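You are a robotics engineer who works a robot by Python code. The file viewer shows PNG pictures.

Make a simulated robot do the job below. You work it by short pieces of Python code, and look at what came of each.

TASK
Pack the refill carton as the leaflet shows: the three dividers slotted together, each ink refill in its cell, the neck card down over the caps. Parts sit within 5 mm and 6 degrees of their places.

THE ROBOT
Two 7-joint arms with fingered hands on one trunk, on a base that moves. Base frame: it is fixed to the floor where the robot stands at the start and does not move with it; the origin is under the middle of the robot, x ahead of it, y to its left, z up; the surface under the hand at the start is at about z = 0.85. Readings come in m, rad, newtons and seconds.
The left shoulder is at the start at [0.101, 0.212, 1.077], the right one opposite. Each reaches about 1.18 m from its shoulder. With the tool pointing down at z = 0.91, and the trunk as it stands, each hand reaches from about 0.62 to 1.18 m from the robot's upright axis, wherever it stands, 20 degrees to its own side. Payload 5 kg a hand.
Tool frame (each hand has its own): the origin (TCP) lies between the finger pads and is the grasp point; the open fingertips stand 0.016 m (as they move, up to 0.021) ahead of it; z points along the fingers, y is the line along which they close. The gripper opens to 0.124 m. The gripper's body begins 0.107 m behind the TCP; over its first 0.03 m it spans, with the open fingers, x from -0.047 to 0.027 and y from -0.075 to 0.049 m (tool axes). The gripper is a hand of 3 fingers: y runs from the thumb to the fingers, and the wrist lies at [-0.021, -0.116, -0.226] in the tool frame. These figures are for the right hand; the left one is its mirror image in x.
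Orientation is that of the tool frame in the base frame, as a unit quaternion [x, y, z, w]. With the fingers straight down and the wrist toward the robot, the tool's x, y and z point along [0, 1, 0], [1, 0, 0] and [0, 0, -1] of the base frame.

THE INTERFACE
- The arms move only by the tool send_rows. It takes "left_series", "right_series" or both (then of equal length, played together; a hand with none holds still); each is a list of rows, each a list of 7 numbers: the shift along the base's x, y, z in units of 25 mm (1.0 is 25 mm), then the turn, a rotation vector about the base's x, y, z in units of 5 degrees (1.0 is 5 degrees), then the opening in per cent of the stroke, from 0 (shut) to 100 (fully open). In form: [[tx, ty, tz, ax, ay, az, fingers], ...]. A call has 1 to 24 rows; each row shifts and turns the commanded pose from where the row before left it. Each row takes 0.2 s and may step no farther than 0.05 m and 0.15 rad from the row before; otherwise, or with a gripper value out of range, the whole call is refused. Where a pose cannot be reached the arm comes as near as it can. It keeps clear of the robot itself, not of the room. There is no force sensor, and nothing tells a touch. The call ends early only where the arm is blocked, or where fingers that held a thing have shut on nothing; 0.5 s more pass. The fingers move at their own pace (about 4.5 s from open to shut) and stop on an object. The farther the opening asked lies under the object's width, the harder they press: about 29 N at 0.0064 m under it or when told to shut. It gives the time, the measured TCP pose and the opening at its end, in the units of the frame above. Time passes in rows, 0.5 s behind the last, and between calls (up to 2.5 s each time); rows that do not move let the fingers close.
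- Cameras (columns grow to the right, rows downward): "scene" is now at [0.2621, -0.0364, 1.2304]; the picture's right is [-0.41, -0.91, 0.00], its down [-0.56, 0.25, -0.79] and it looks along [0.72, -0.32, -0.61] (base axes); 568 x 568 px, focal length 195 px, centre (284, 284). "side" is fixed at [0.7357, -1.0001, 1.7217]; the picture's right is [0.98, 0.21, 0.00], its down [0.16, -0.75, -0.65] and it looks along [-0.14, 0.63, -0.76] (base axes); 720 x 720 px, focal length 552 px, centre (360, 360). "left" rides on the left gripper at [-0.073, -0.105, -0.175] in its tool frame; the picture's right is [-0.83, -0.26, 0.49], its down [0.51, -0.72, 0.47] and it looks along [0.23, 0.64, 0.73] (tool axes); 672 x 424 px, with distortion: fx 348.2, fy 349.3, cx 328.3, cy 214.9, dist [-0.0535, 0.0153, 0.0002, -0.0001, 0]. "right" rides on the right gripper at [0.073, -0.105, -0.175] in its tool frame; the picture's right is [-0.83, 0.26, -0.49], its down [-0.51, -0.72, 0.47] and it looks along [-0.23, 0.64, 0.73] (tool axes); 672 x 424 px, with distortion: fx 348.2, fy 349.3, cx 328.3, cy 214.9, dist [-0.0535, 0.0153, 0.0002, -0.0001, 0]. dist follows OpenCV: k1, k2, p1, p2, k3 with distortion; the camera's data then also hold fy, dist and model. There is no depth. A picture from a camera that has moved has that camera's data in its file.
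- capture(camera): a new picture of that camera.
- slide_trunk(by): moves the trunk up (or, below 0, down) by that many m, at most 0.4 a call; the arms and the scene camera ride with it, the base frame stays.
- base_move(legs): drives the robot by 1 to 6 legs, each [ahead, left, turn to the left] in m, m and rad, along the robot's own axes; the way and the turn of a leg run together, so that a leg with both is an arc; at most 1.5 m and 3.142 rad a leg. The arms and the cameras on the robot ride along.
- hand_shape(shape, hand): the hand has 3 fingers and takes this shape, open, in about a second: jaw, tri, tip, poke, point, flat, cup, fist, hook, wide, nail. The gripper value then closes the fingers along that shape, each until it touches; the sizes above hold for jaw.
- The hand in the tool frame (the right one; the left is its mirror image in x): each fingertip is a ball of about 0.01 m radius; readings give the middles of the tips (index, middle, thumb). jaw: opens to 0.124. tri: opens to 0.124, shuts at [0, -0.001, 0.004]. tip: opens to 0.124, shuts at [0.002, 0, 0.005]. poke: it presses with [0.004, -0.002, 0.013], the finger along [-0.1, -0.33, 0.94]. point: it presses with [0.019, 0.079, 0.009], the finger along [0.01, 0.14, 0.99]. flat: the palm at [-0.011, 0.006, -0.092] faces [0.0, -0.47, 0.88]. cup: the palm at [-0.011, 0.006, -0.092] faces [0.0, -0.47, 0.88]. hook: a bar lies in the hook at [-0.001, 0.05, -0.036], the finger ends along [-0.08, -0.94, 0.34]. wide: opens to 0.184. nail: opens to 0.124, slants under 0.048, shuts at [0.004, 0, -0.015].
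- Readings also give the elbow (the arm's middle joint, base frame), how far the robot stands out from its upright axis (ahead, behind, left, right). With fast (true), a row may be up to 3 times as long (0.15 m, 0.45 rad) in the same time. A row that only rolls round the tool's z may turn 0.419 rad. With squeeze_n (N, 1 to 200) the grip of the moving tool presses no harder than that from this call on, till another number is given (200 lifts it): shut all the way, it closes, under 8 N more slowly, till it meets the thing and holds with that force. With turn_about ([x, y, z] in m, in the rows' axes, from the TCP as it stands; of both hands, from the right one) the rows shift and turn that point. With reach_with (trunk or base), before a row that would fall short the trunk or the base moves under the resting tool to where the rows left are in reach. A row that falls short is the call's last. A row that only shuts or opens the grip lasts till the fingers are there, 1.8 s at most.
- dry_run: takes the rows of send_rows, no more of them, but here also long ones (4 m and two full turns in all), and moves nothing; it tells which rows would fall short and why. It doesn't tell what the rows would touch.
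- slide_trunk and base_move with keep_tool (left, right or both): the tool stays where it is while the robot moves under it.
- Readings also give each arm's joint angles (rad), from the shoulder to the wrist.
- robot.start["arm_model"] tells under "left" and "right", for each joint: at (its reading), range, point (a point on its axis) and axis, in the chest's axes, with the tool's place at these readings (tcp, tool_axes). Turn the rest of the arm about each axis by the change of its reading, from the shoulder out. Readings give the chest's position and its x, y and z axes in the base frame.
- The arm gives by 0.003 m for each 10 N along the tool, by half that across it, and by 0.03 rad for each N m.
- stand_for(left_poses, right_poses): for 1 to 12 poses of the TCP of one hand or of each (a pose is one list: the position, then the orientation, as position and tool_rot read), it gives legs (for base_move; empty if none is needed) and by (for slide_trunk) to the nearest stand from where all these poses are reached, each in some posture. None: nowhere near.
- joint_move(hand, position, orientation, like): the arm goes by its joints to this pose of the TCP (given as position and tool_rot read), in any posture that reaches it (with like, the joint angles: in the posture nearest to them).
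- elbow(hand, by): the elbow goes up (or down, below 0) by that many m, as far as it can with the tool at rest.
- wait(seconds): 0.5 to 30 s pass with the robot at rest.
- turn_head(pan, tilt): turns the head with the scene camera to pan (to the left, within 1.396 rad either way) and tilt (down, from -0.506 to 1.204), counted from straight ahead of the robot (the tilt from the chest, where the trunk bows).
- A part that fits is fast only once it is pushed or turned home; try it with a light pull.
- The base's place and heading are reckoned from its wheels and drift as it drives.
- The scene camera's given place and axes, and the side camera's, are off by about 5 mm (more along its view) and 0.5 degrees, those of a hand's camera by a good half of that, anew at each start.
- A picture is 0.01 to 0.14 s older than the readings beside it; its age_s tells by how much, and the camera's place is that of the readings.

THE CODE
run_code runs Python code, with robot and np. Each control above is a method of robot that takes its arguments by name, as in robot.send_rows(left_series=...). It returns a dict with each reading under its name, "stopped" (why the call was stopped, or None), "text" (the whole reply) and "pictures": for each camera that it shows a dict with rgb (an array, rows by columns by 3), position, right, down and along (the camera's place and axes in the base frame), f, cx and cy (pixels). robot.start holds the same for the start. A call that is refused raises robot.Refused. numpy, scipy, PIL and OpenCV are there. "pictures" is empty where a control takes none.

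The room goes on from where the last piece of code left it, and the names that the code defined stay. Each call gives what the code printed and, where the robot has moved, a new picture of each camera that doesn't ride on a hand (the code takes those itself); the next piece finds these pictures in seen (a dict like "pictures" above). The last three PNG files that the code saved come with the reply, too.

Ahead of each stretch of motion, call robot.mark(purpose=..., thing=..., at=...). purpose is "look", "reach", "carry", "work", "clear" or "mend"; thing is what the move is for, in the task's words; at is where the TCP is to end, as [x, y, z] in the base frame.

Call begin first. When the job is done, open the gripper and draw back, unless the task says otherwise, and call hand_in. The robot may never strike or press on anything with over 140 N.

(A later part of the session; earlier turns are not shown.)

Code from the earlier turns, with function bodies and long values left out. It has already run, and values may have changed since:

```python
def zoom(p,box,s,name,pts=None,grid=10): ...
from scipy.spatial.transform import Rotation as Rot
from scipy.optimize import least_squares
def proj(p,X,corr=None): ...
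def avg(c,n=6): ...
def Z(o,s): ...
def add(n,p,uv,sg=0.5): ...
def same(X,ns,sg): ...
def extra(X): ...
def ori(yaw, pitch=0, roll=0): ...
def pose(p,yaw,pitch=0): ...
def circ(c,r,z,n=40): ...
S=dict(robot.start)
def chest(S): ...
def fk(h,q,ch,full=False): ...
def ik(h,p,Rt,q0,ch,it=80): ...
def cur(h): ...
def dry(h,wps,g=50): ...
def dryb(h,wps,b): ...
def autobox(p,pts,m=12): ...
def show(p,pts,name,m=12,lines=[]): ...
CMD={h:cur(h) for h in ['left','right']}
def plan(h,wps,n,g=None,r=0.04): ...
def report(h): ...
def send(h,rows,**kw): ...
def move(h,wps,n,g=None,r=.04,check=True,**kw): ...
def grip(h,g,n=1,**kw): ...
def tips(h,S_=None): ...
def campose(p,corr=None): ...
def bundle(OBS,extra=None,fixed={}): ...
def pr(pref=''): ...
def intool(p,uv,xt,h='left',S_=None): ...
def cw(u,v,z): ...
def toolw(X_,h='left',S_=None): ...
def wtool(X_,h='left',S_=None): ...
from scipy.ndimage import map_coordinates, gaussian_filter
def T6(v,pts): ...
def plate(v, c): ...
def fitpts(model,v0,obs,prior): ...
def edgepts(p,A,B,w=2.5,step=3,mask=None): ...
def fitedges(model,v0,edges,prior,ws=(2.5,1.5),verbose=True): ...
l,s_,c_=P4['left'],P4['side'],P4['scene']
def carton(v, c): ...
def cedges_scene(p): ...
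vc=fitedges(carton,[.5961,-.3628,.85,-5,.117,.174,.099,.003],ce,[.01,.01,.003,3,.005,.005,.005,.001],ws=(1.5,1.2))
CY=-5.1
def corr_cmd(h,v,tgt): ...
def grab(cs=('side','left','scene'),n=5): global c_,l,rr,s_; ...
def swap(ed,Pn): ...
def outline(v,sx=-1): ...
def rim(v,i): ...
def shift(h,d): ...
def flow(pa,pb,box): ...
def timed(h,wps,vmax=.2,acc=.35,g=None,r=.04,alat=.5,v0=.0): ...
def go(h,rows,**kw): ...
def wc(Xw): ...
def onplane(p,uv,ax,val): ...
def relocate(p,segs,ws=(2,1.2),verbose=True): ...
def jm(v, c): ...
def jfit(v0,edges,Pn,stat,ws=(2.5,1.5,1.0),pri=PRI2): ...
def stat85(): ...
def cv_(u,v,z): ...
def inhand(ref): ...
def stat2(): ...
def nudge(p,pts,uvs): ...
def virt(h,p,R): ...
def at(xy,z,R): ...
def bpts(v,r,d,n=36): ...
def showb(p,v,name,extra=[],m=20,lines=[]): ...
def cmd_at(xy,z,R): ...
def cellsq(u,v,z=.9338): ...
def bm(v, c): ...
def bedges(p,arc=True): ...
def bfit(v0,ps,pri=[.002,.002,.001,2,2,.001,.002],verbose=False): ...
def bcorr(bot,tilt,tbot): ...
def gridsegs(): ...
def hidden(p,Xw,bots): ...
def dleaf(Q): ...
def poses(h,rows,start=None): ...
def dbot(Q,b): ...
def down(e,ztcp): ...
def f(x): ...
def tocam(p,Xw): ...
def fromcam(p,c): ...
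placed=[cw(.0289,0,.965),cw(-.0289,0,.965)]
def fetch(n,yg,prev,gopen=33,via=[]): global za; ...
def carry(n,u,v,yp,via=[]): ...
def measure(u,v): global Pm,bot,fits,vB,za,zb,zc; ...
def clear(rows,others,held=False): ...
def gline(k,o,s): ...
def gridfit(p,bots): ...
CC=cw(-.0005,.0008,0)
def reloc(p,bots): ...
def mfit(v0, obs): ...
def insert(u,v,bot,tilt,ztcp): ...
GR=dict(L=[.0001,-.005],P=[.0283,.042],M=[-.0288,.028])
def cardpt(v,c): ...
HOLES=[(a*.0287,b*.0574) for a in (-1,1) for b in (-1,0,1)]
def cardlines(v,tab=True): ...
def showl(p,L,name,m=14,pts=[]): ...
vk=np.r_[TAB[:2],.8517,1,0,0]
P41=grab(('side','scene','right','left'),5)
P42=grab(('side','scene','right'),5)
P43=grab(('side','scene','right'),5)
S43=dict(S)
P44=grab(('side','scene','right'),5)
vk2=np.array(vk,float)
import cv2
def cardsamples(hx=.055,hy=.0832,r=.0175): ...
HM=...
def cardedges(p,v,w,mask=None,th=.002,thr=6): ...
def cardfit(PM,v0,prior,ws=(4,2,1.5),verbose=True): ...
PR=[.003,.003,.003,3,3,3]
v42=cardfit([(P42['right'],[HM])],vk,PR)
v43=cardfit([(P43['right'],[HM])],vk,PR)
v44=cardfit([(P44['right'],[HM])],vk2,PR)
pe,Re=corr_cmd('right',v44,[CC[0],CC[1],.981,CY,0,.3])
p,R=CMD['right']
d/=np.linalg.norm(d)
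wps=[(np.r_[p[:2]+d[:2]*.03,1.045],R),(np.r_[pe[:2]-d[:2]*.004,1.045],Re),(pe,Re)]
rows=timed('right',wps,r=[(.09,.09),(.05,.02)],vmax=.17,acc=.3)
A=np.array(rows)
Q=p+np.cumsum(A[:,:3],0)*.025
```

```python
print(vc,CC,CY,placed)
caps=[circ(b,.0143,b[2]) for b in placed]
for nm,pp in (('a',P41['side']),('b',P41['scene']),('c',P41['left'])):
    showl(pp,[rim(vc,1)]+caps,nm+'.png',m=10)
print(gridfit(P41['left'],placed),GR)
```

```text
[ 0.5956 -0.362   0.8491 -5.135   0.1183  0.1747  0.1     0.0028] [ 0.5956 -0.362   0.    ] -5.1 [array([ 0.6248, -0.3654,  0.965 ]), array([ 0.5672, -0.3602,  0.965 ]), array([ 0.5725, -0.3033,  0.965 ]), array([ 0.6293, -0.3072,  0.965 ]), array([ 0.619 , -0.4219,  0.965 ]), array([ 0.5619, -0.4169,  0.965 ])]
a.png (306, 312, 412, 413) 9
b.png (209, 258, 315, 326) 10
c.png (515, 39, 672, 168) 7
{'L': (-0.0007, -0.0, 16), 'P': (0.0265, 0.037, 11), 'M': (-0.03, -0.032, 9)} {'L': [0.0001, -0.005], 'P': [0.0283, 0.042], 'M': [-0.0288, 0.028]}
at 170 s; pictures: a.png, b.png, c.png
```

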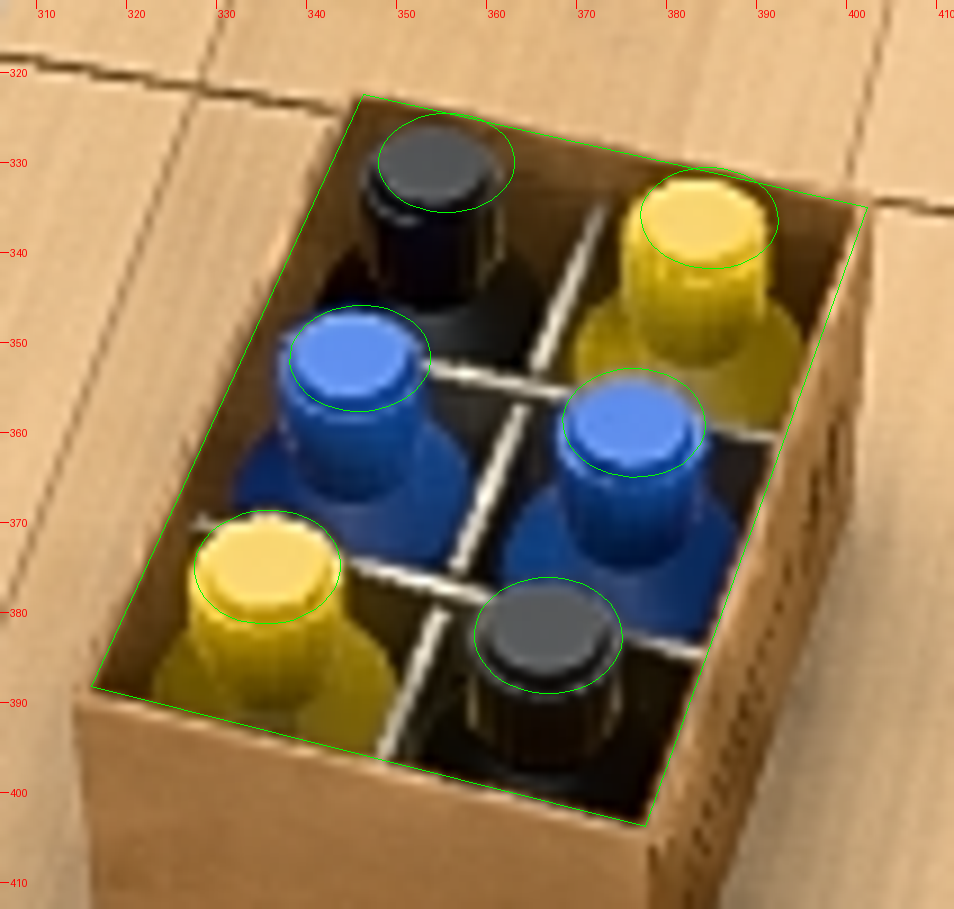

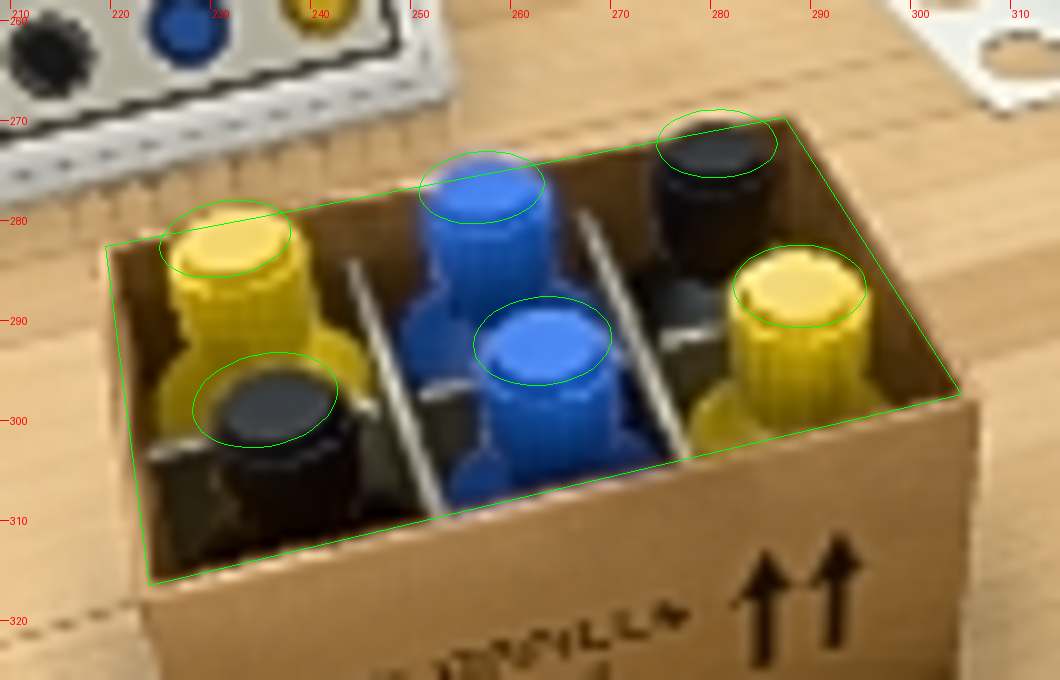

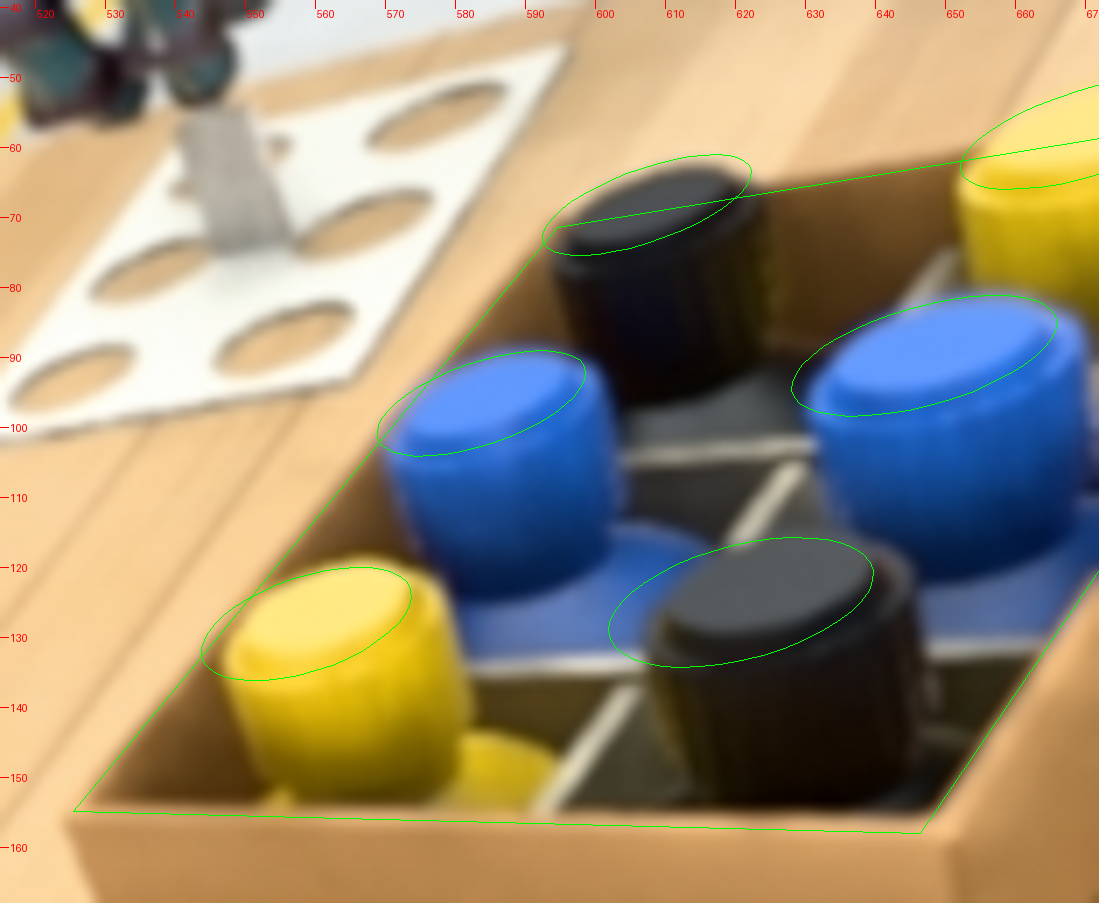

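```python
Zs,Zc,Zl=Z((306,312),9),Z((209,258),10),Z((515,39),7)
obs={'nl':[(435,165),(281,407),(771,586)],'fl':[(701,219),(235,237),(320,610)],'nm':[(352,353),(547,344),(940,347)],'fm':[(631,420),(486,186),(486,397)],'nr':[(267,562),(801,283),None],'fr':[(547,628),(716,147),(648,206)]}
CAP={}
for k,o in obs.items():
    ob=[(pp,np.array(zz(*uv) if True else 0)) for pp,zz,uv in zip((P41['side'],P41['scene'],P41['left']),(Zs,Zc,Zl),o) if uv]
    s=least_squares(lambda X:np.concatenate([(proj(pp,X)-uv)*(.5 if 'dist' in pp else 1) for pp,uv in ob]),[.6,-.36,.96],x_scale=.001)
    nom=np.array([-.0287 if k[0]=='n' else .0287,{'l':.0574,'m':0,'r':-.0574}[k[1]]])
    CAP[k]=s.x; print(k,wc(s.x),(wc(s.x)[:2]-nom)*1000,s.fun.round(1))
```

```text
nl [-0.031   0.054   0.9653] [-2.2577 -3.4176] [-0.5  0.2 -0.2 -0.3 -0.2  0.2]
fl [0.0272 0.0556 0.966 ] [-1.5347 -1.8475] [-0.1  0.1 -0.  -0.  -0.1  0. ]
nm [-0.0305 -0.001   0.9658] [-1.8315 -1.0167] [-0.2  0.1 -0.1 -0.1 -0.1  0. ]
fm [ 0.0286 -0.0013  0.9658] [-0.099  -1.3307] [-0.1  0.1 -0.1 -0.  -0.1 -0. ]
nr [-0.029  -0.0576  0.966 ] [-0.252  -0.2071] [-0.1  0.1 -0.1 -0.1]
fr [ 0.0278 -0.0565  0.9652] [-0.9369  0.8526] [-0.2  0.1 -0.2 -0.2 -0.   0. ]
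at 170 s; pictures: none, as the robot has not moved
```

```python
c0=cw(-.0012,-.0014,.981)
pe,Re=corr_cmd('right',v44,[c0[0],c0[1],.981,CY,0,.3])
p,R=CMD['right']
pe=pe+np.array([0,-.0012,0])
d=(pe-p);d[2]=0;d/=np.linalg.norm(d)
wps=[(np.r_[p[:2]+d[:2]*.03,1.042],R),(np.r_[pe[:2]-d[:2]*.004,1.042],Re),(pe,Re)]
rows=timed('right',wps,r=[(.09,.09),(.05,.02)],vmax=.17,acc=.3)
S44=dict(S)
go('right',rows)
def carried(v,Sa,Sb=None,h='right'):
    Sb=Sb or S
    Ra,Rb=Rot.from_quat(Sa[h+'_tool_rot']),Rot.from_quat(Sb[h+'_tool_rot'])
    return np.r_[toolw(wtool(v[:3],h,Sa),h,Sb),(Rb*Ra.inv()*Rot.from_euler('ZYX',v[3:6],degrees=True)).as_euler('ZYX',degrees=True)]
P45=grab(('side','scene','right','left'),6); S45=dict(S)
v45=carried(v44,S44); print(v45,wc(v45[:3]))
showl(rr,cardlines(v45)+[rim(vc,1)],'a.png',m=20)
showl(c_,cardlines(v45)+[rim(vc,1)],'b.png',m=10)
showl(l,cardlines(v45)+[rim(vc,1)],'c.png',m=10)
```

```text
19 rows
t 174.5 pos [ 0.5911 -0.3591  1.0177] err [-0.      0.0021 -0.0009] rot err deg [-0.19 -0.01  0.4 ] open 0.0016 
 tips [[0.0079, 0.0083, 0.0049], [-0.016, 0.009, 0.0045], [-0.0006, -0.0129, 0.0028]] q [0.15, 2.375, 0.567, 2.065, -0.323, 0.77, 2.077] elbow [0.2954, -0.7686, 1.3775]
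[ 0.5943 -0.3617  0.9792 -4.8345  0.2074  0.1031] [-0.0012  0.0002  0.9792]
a.png (145, 172, 413, 424) 3
b.png (207, 249, 315, 326) 10
c.png (510, 12, 672, 167) 6
at 174 s; pictures: scene, side, a.png, b.png, c.png
```

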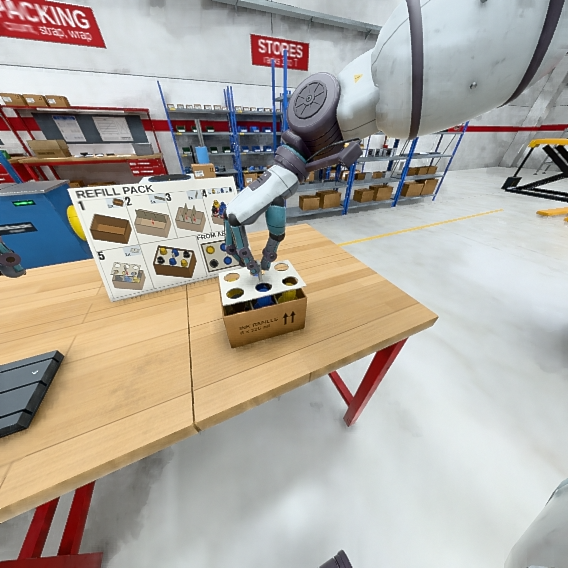

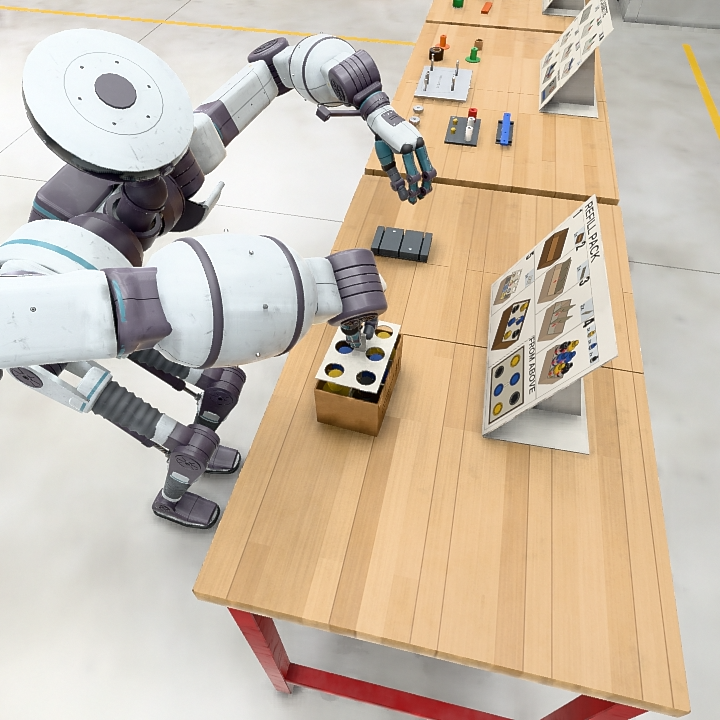

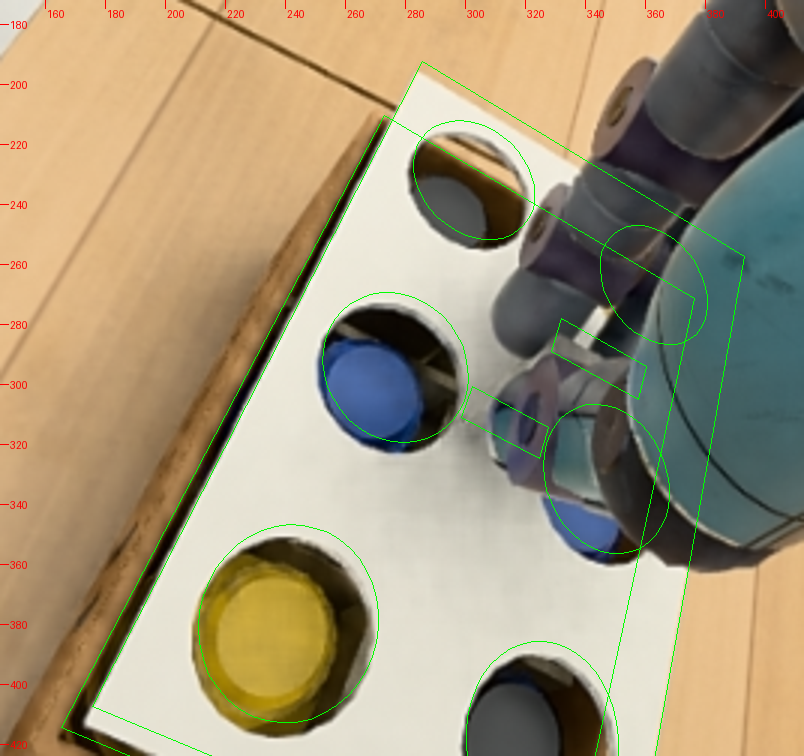

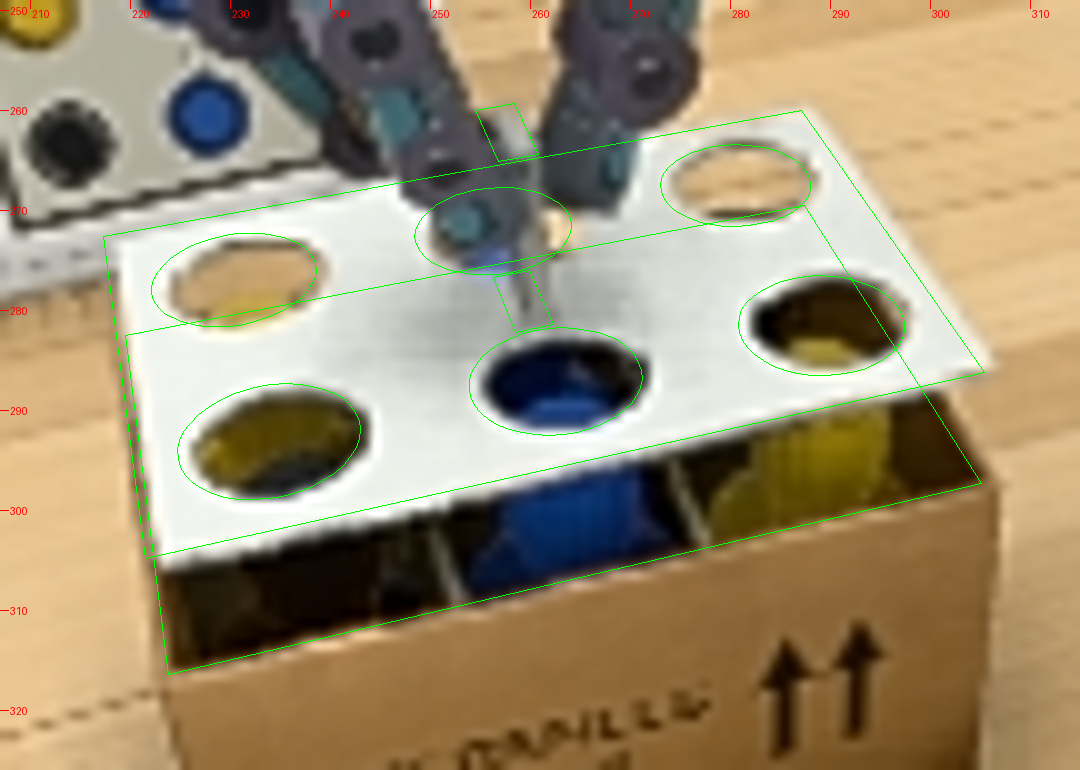

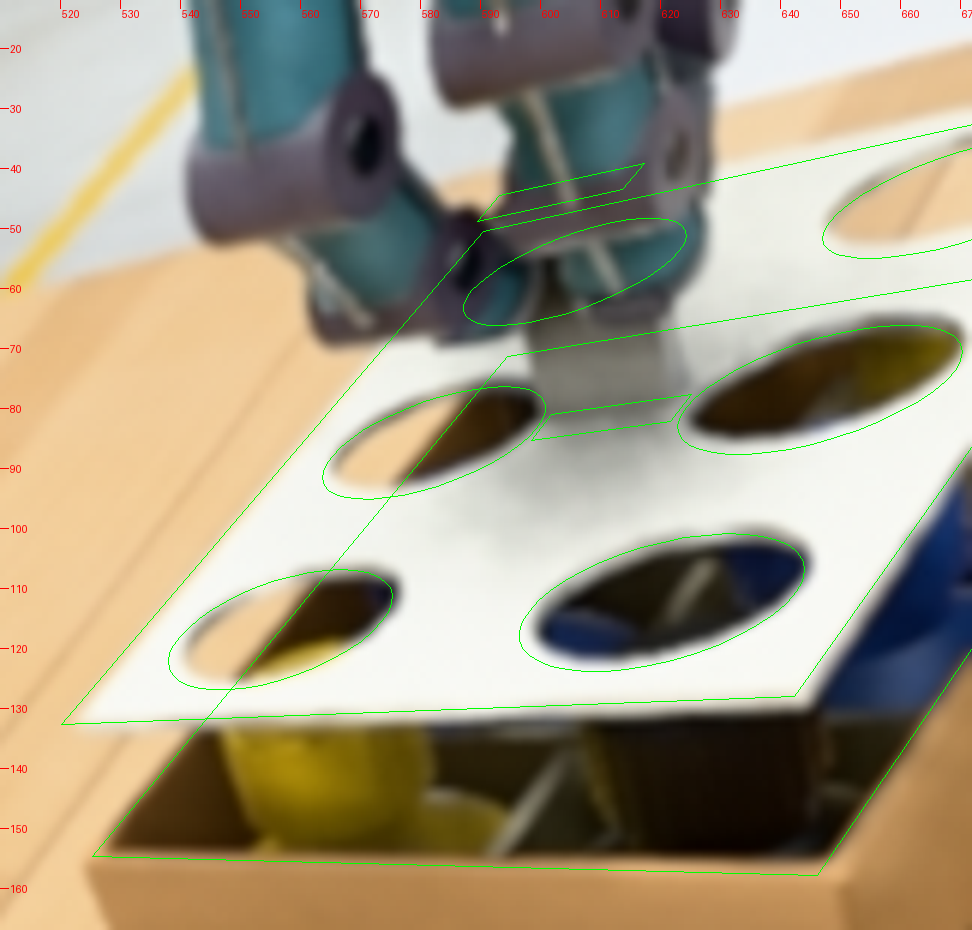

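```python
MC=[[[215,245],[272,245],[272,272],[263,274],[263,281],[255,281],[245,271],[215,274]],[[205,265],[221,265],[221,276],[205,276]]]
ML=[[[535,10],[631,10],[631,70],[626,82],[596,84],[596,72],[555,73]]]
MS=[[[300,240],[390,240],[390,316],[380,322],[378,338],[367,342],[367,356],[352,354],[345,342],[336,330],[300,330]]]
vf=cardfit([(P45['side'],MS),(P45['scene'],MC),(P45['left'],ML)],v45+[-.0005,-.0015,.001,0,0,0],PR,ws=(3,2,1.5)); print(vf,wc(vf[:3]))
vf2=cardfit([(P45['side'],MS),(P45['scene'],MC)],vf,PR,ws=(2,1.5)); print(vf2,wc(vf2[:3]))
vr=cardfit([(P45['right'],[HM])],vf,PR); print(vr,wc(vr[:3]))
capl=[circ(b,.0118,b[2]) for b in CAP.values()]
Zr=showl(P45['right'],cardlines(vr,False)+capl+[rim(vc,1)],'a.png',m=20,pts=list(CAP.values()))
showl(P45['side'],cardlines(vf)+[rim(vc,1)],'b.png',m=10)
showl(P45['left'],cardlines(vf)+[rim(vc,1)],'c.png',m=10)
```

```text
[('side', 146, 0.25), ('scene', 160, 0.32), ('left', 115, 0.62)] bias [0.04 0.14 0.12 0.12 0.33 0.59] sd [0.0001 0.0001 0.0002 0.0825 0.1296 0.0816]
[ 0.5939 -0.3638  0.9796 -4.7589  0.3896 -0.7499] [-0.0015 -0.002   0.9796]
[('side', 146, 0.24), ('scene', 158, 0.3)] bias [0.05 0.14 0.13 0.11] sd [0.0002 0.0001 0.0003 0.1168 0.2019 0.1304]
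[ 0.5939 -0.3639  0.9797 -4.8023  0.007  -0.6854] [-0.0015 -0.002   0.9797]
[('right', 101, 0.34)] bias [-0.19  0.23] sd [0.0001 0.0001 0.0003 0.0682 0.2659 0.2065]
[ 0.5941 -0.3643  0.9782 -4.8424  0.2654 -0.3563] [-0.0013 -0.0025  0.9782]
a.png (145, 175, 411, 424) 4
b.png (305, 302, 412, 413) 9
c.png (511, 9, 672, 167) 6
at 174 s; pictures: a.png, b.png, c.png
```

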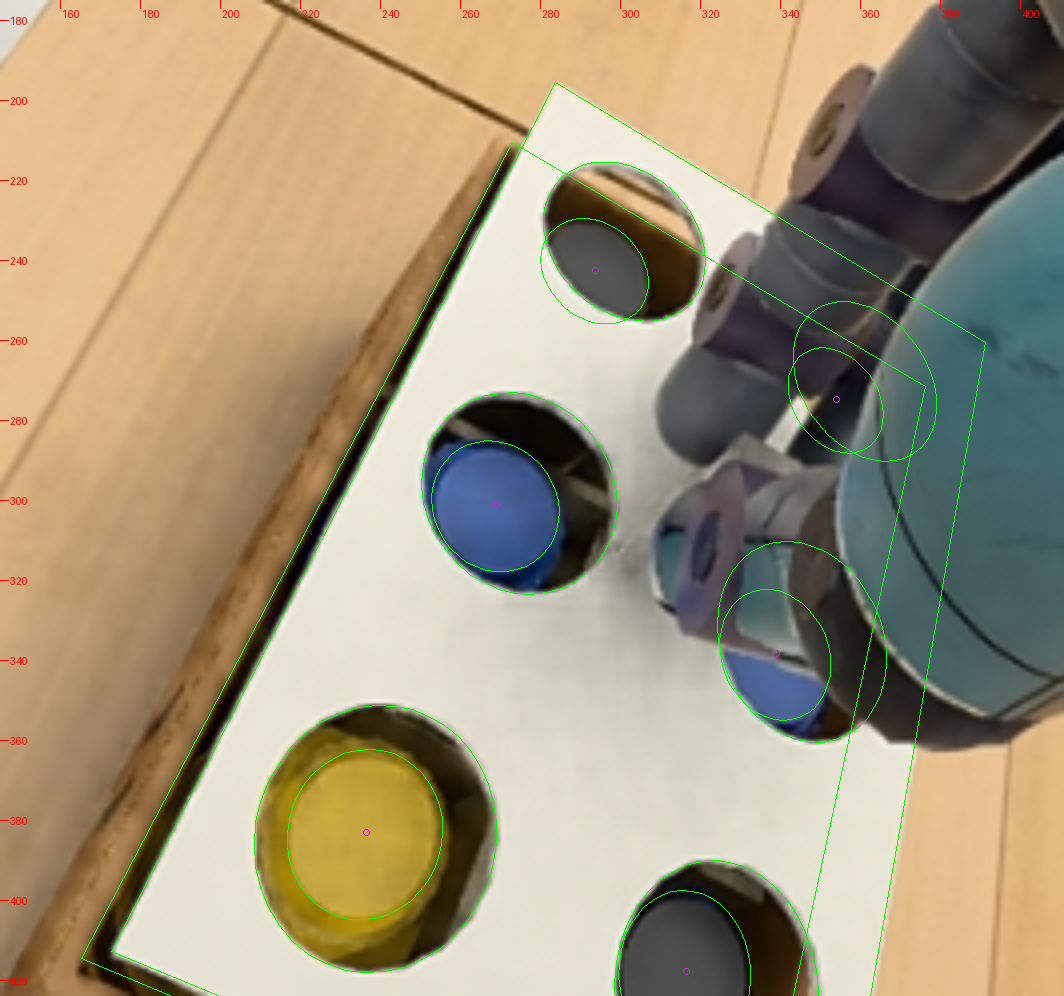

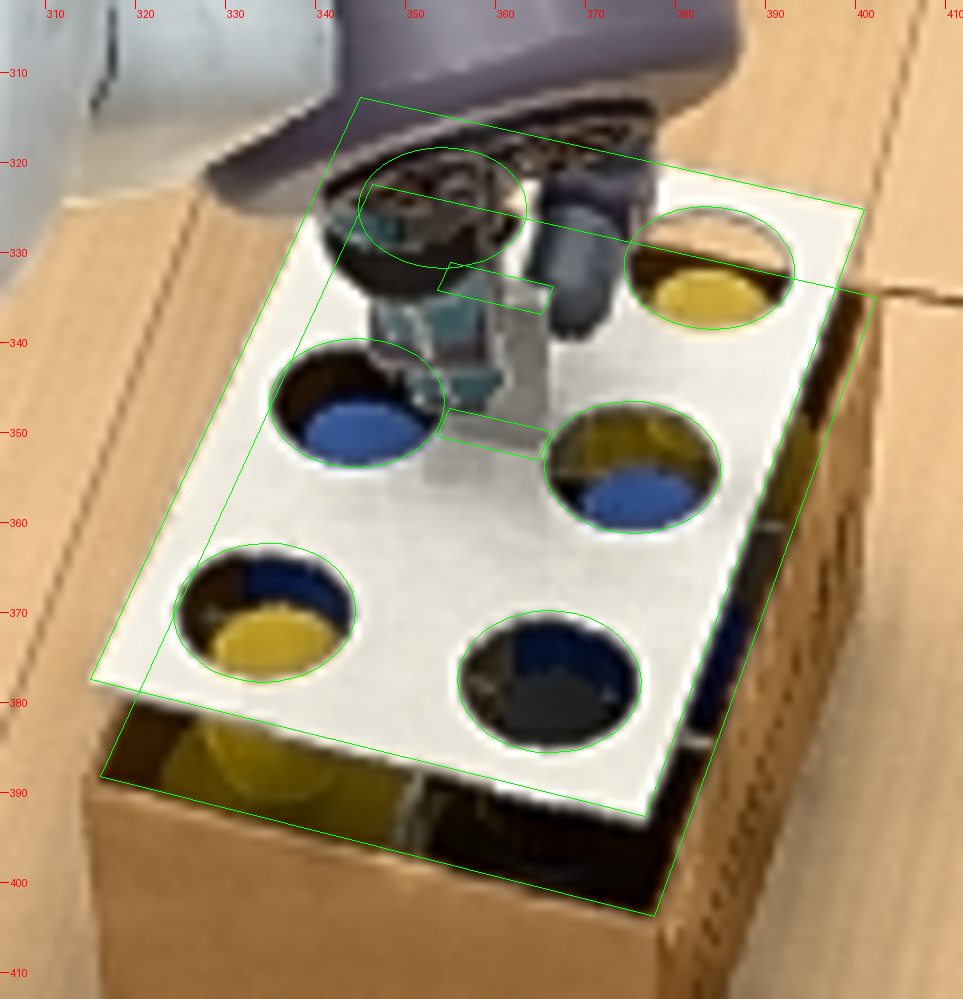

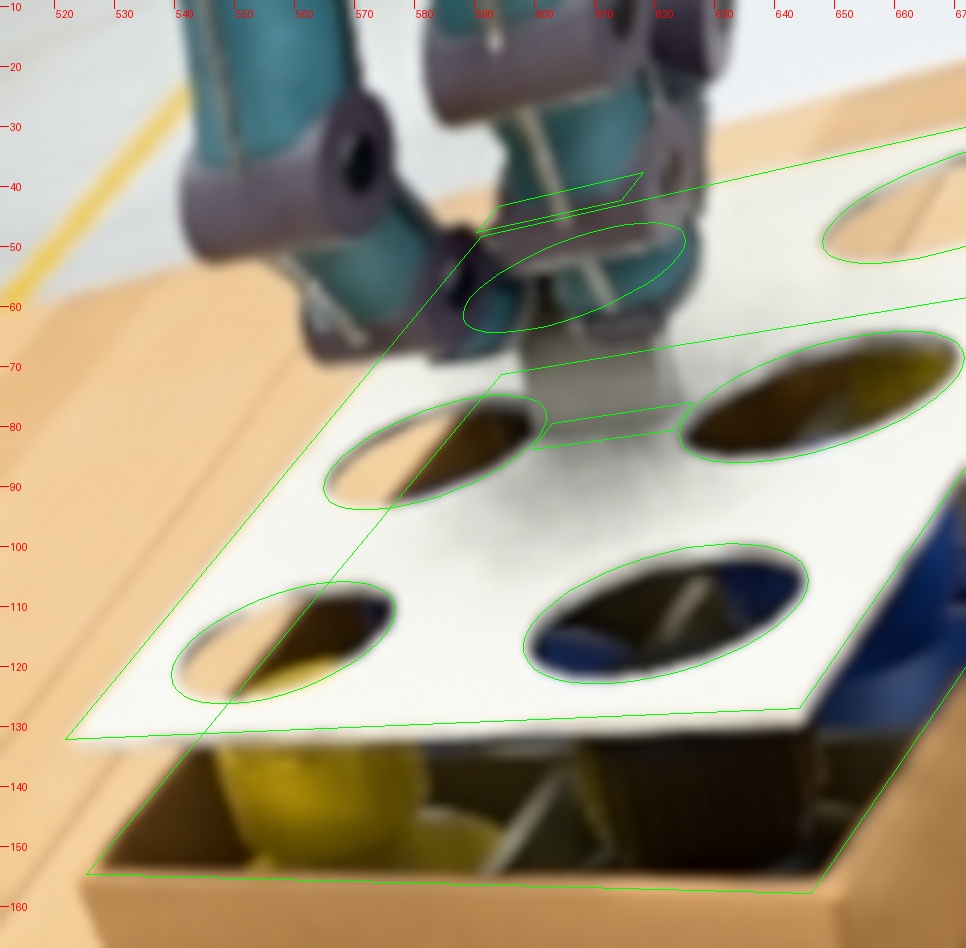

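```python
vm=np.r_[vf2[:3],-4.8,.15,-.65]
w1=corr_cmd('right',vm,np.r_[cw(-.0012,-.0016,.969),-4.95,0,0])
w2=corr_cmd('right',vm,np.r_[cw(-.0009,-.0011,.956),-5.0,0,0])
move('right',[w1,w2],7,r=.004)
P46=grab(('side','scene','right','left'),6); S46=dict(S)
def shiftmask(M,p,va,vb):
    d=proj(p,cardpt(vb,[0,0,.03]))-proj(p,cardpt(va,[0,0,.03])); return [np.array(m)+d for m in M]
def fitall(P,g):
    a=cardfit([(P['side'],shiftmask(MS,P['side'],vf,g)),(P['scene'],shiftmask(MC,P['scene'],vf,g)[:1])],g,PR,ws=(3,2,1.5)); print('fixed',a[3:],wc(a[:3]))
    b=cardfit([(P['right'],[HM])],a,PR); print('right',b[3:],wc(b[:3]))
    return a,b
g=np.r_[cw(-.0009,-.0011,.956),-5.0,0,0]
va,vb=fitall(P46,g)
showl(P46['right'],cardlines(vb,False)+capl+[rim(vc,1)],'a.png',m=20)
showl(P46['side'],cardlines(va)+[rim(vc,1)],'b.png',m=10)
showl(P46['left'],cardlines(va)+[rim(vc,1)],'c.png',m=10)
```

```text
t 176.1 pos [ 0.5909 -0.3579  0.9946] err [-0.0007  0.0029 -0.0003] rot err deg [-0.26  0.18  0.03] open 0.0016 
 tips [[0.0079, 0.0083, 0.0049], [-0.016, 0.009, 0.0045], [-0.0006, -0.0129, 0.0028]] q [0.124, 2.372, 0.552, 2.086, -0.333, 0.717, 2.061] elbow [0.303, -0.7653, 1.3722]
[('side', 140, 0.33), ('scene', 146, 0.29)] bias [ 0.02 -0.12  0.06 -0.07] sd [0.0002 0.0001 0.0004 0.1203 0.2256 0.1482]
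fixed [-5.1327 -0.0501 -0.1888] [-0.0009 -0.0004  0.9574]
[('right', 94, 0.35)] bias [-0.15 -0.8 ] sd [0.0001 0.0002 0.0004 0.0709 0.4128 0.2013]
right [-5.3647 -0.1944 -0.6947] [-0.0012 -0.0017  0.9583]
a.png (150, 174, 412, 424) 4
b.png (306, 310, 412, 413) 9
c.png (515, 33, 672, 167) 7
at 176 s; pictures: scene, side, a.png, b.png, c.png
```

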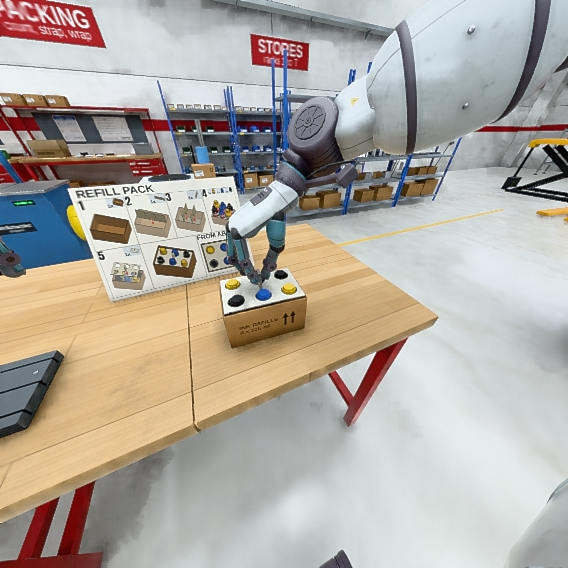

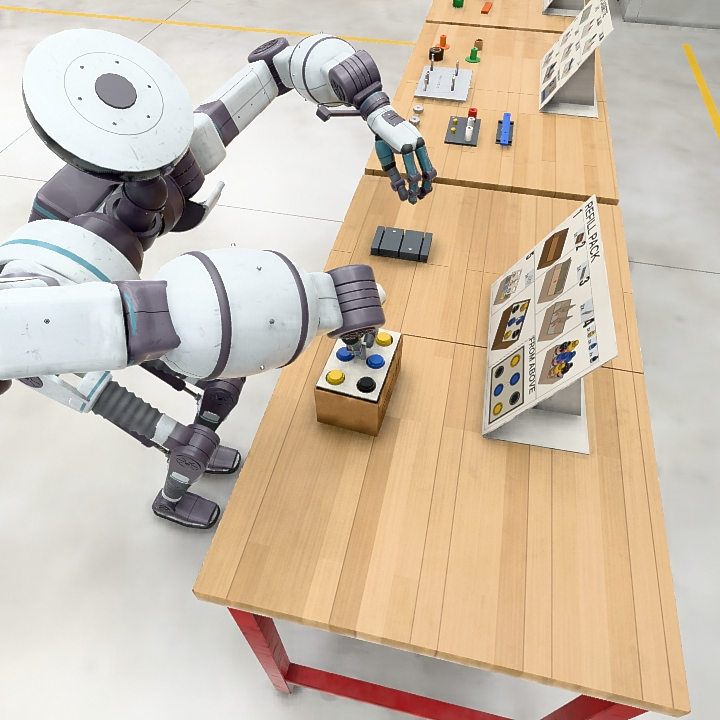

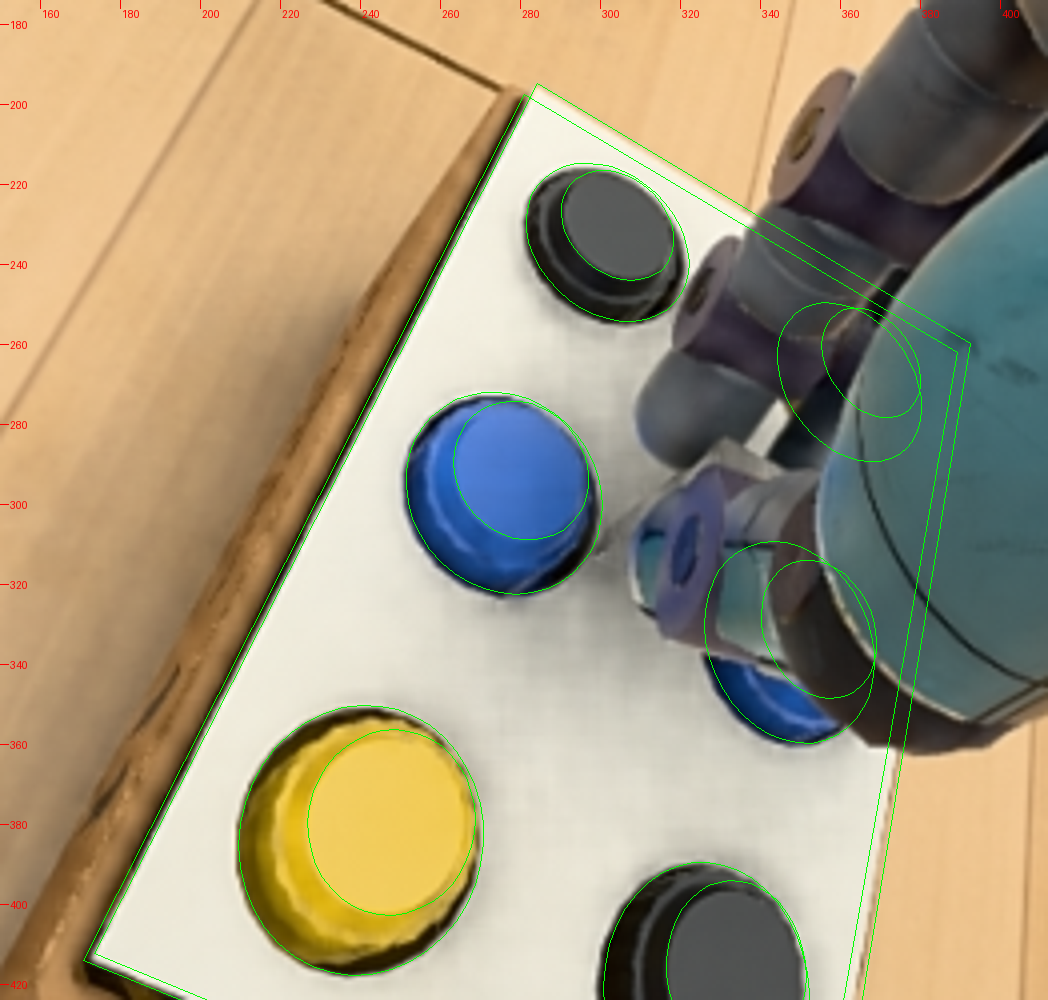

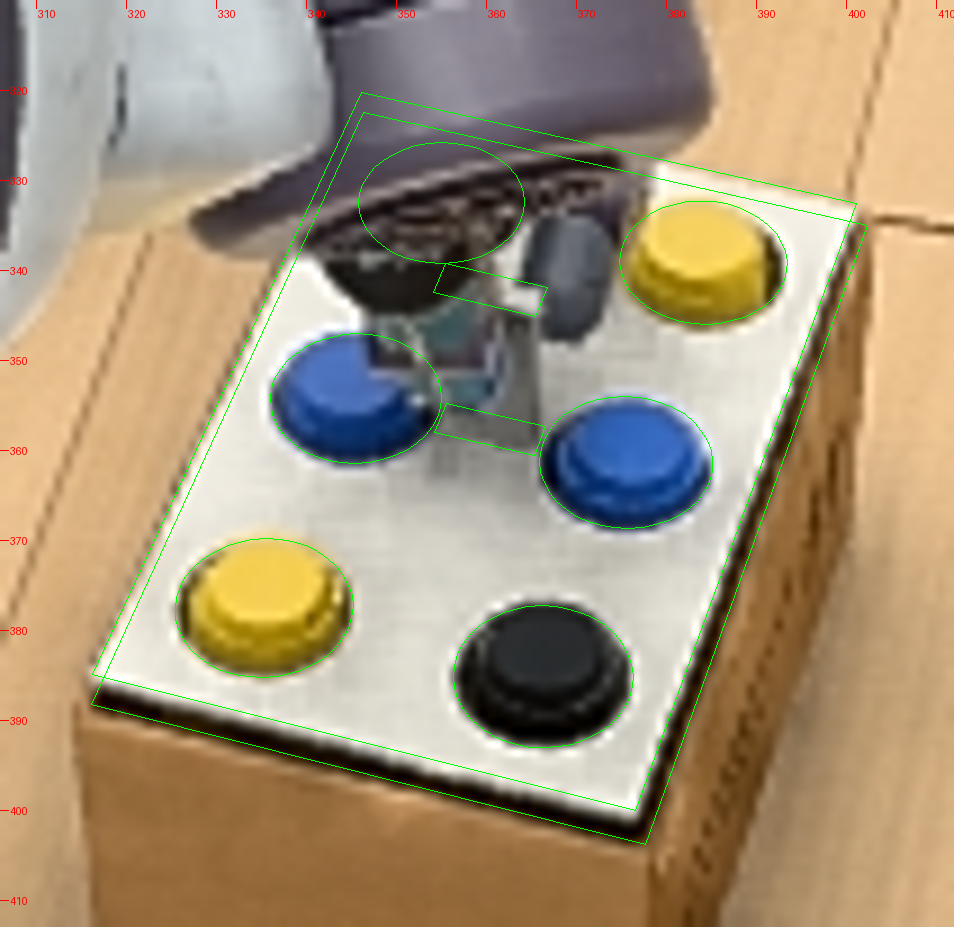

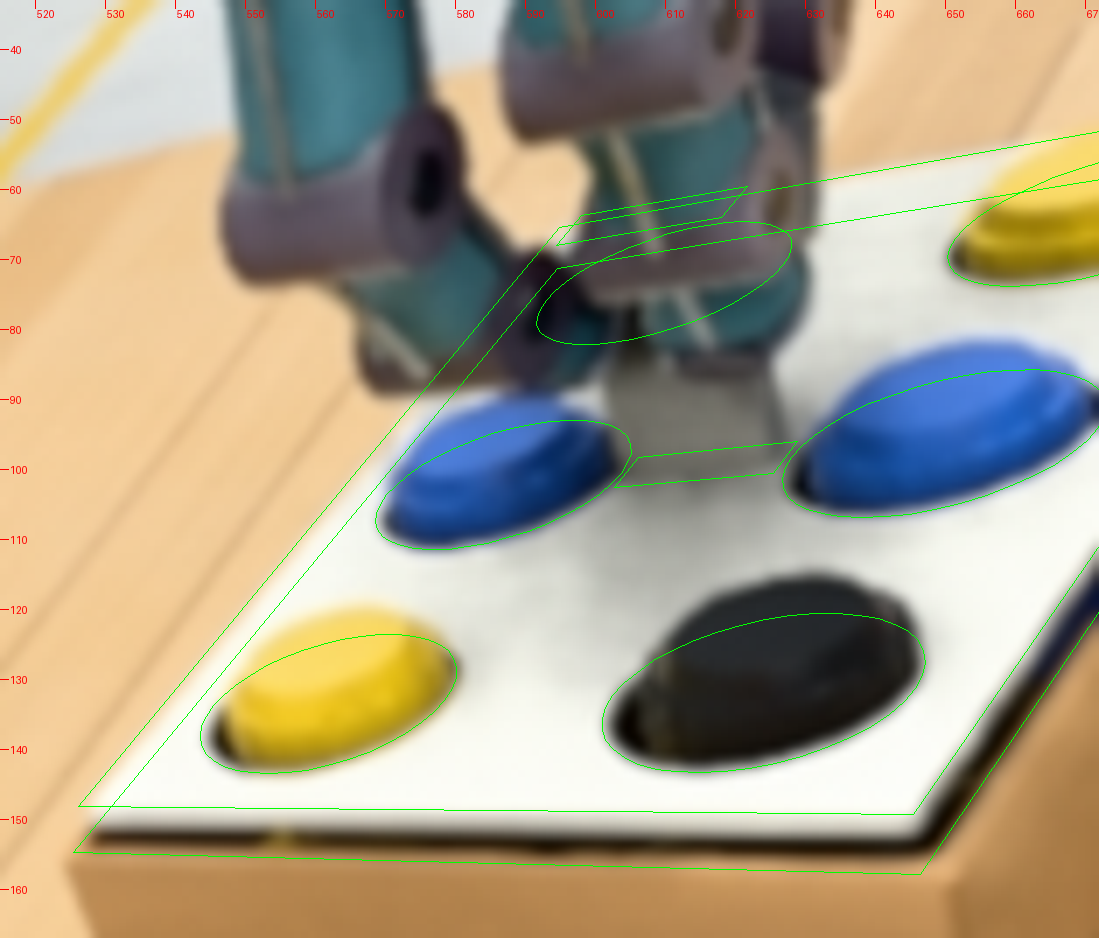

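```python
def prof(p,A,B,n,span=(-.006,.008)):
    g=p['rgb'].astype(float); ds=np.arange(span[0],span[1],.0005); out=[]
    for d in ds:
        q=np.array([A+(B-A)*t+n*d for t in np.linspace(0,1,25)]); u=proj(p,q)-.5
        out.append([map_coordinates(g[...,k],u.T[::-1],order=1).mean() for k in (0,2)])
    return ds,np.array(out)
zr=.9491; hx,hy=.05635,.08455
U=cv_(1,0,0);V=cv_(0,1,0)
np.set_printoptions(linewidth=200)
print('d mm   ',np.arange(-6,8,.5))
for nm,pp,A,B,n in [('R45 -u',P45['right'],cw(-hx,-.07,zr),cw(-hx,-.03,zr),-U),('R45 -u',P45['right'],cw(-hx,.03,zr),cw(-hx,.07,zr),-U),('R45 -v',P45['right'],cw(-.052,-hy,zr),cw(-.046,-hy,zr),-V),('R45 +v',P45['right'],cw(-.034,hy,zr),cw(-.018,hy,zr),V),
  ('S -v',P41['side'],cw(-.04,-hy,zr),cw(.04,-hy,zr),-V),('S +v',P41['side'],cw(-.015,hy,zr),cw(.01,hy,zr),V),('S -u',P41['side'],cw(-hx,-.07,zr),cw(-hx,.07,zr),-U),('S +u',P41['side'],cw(hx,-.07,zr),cw(hx,.07,zr),U),
  ('C -v',P41['scene'],cw(-.04,-hy,zr),cw(.04,-hy,zr),-V),('C +v',P41['scene'],cw(-.04,hy,zr),cw(.04,hy,zr),V),('C -u',P41['scene'],cw(-hx,-.07,zr),cw(-hx,.07,zr),-U)]:
    ds,o=prof(pp,A,B,n); gr=np.gradient(o[:,0]); k=gr.argmax(); w=np.clip(gr-gr.max()*.5,0,None); print(nm,'edge %.2f mm'%(1000*(w*ds).sum()/w.sum()),o[:,0].astype(int))
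zoom(P46['right'],(150,370,240,424),11,'a.png',[proj(P46['right'],np.array(rim(vc,1))),proj(P46['right'],np.array(rim(vc,0)))])
showl(P46['scene'],cardlines(va)[:1]+[rim(vc,1)],'b.png',m=10)
print(flow(P45['right'],P46['right'],(300,255,345,335)))
```

```text
d mm    [-6.  -5.5 -5.  -4.5 -4.  -3.5 -3.  -2.5 -2.  -1.5 -1.  -0.5  0.   0.5  1.   1.5  2.   2.5  3.   3.5  4.   4.5  5.   5.5  6.   6.5  7.   7.5]
R45 -u edge -0.18 mm [231 231 231 233 234 213 138  62  33  31  38  64 103 128 142 153 159 162 159 153 146 145 141 131 117 112 116 123]
R45 -u edge -0.01 mm [238 237 238 239 241 237 206 140  72  33  27  49  85 119 141 153 160 164 164 161 159 159 163 169 176 183 193 202]
R45 -v edge 1.50 mm [230 230 230 230 230 230 231 231 166  75  58  56  50  42  32  38  57  39  12   0   0   0   0   0   0   0   0   0]
R45 +v edge 0.77 mm [ 45  48  50  52  54  57  60  66  75  86  99 115 134 157 181 204 220 228 231 231 229 220 200 169 140 121 119 133]
S -v edge 0.79 mm [ 70  71  72  73  73  74  74  75  77  80  86  96 110 128 149 169 184 193 194 190 183 175 169 165 162 161 160 160]
S +v edge 0.67 mm [111 112 112 113 113 114 115 118 122 128 136 146 157 169 182 194 206 215 222 226 229 229 229 228 227 227 226 226]
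S -u edge 0.69 mm [ 81  82  82  83  84  85  87  87  88  90  93 102 117 133 150 165 177 187 194 201 206 211 215 216 215 215 215 214]
S +u edge -1.04 mm [ 58  58  57  57  57  59  64  72  87 107 130 154 173 186 192 191 186 179 172 165 161 159 158 158 159 158 159 159]
C -v edge 2.22 mm [ 95  92  91  90  89  89  89  90  91  92  96 101 108 118 128 140 153 166 179 191 202 210 217 221 222 223 222 221]
C +v edge -1.01 mm [ 64  63  64  66  70  77  85  95 108 122 136 150 164 175 184 191 196 203 211 219 226 229 231 230 229 228 228 227]
C -u edge -0.09 mm [ 58  58  58  59  61  65  69  76  84  94 105 118 132 147 161 172 180 183 183 179 174 169 164 160 157 155 154 153]
b.png (209, 257, 315, 326) 10
(array([0.01, 0.05]), 0.984)
at 176 s; pictures: a.png, b.png
```

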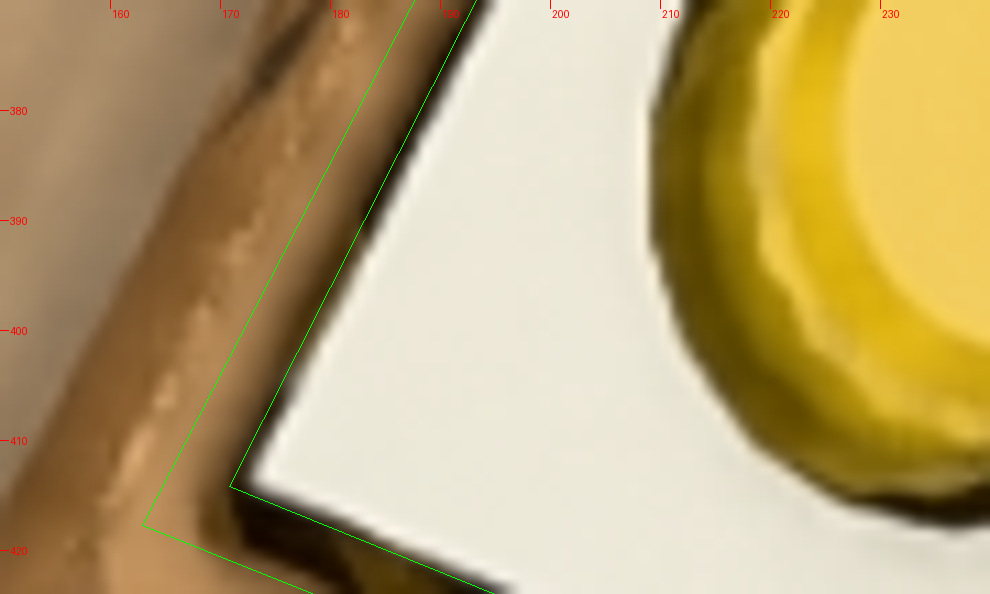

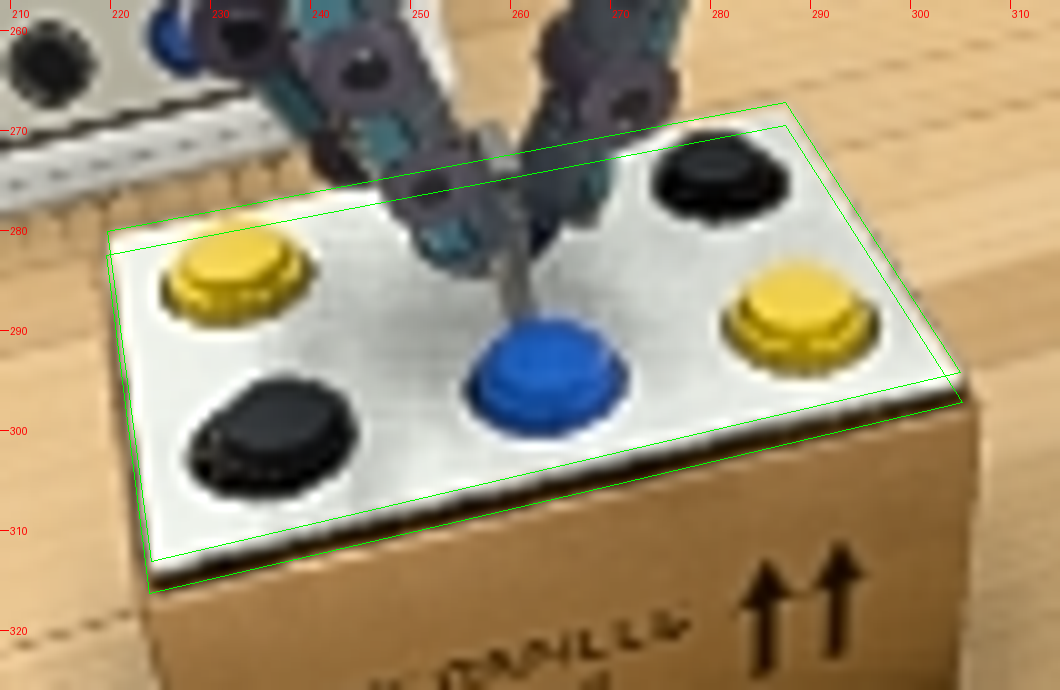

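```python
d1=cv_(.0005,-.0002,0)
move('right',[shift('right',d1+[0,0,-.003]),shift('right',d1+[0,0,-.0125])],6,r=.002)
P47=grab(('side','scene','right','left'),6); S47=dict(S)
g=np.r_[cw(-.0005,-.0007,.9445),-5.1,0,0]
va,vb=fitall(P47,g)
showl(P47['right'],cardlines(vb,False)[:1]+capl+[rim(vc,1)],'a.png',m=20)
showl(P47['side'],cardlines(va)[:1]+[rim(vc,1)],'b.png',m=10)
showl(P47['left'],[rim(vc,1)],'c.png',m=20)
```

```text
t 177.5 pos [ 0.5911 -0.3596  0.9819] err [-0.001   0.0014 -0.0005] rot err deg [-0.26  0.18  0.03] open 0.0016 
 tips [[0.0079, 0.0083, 0.0049], [-0.016, 0.009, 0.0045], [-0.0006, -0.0129, 0.0028]] q [0.106, 2.374, 0.543, 2.093, -0.339, 0.696, 2.049] elbow [0.308, -0.7678, 1.3703]
[('side', 115, 0.34), ('scene', 131, 0.36)] bias [-0.18 -0.4  -0.21 -0.26] sd [0.0002 0.0002 0.0004 0.1365 0.2698 0.1679]
fixed [-4.9686  0.9527 -0.6076] [-0.0004 -0.0007  0.9457]
[('right', 80, 0.23)] bias [-0.42 -0.37] sd [0.0001 0.0002 0.0004 0.0718 0.285  0.2393]
right [-5.2709  0.0939 -0.0292] [ 0.001  -0.0011  0.9434]
a.png (150, 167, 416, 424) 3
b.png (306, 312, 412, 414) 9
c.png (505, 30, 672, 177) 6
at 178 s; pictures: scene, side, a.png, b.png, c.png
```

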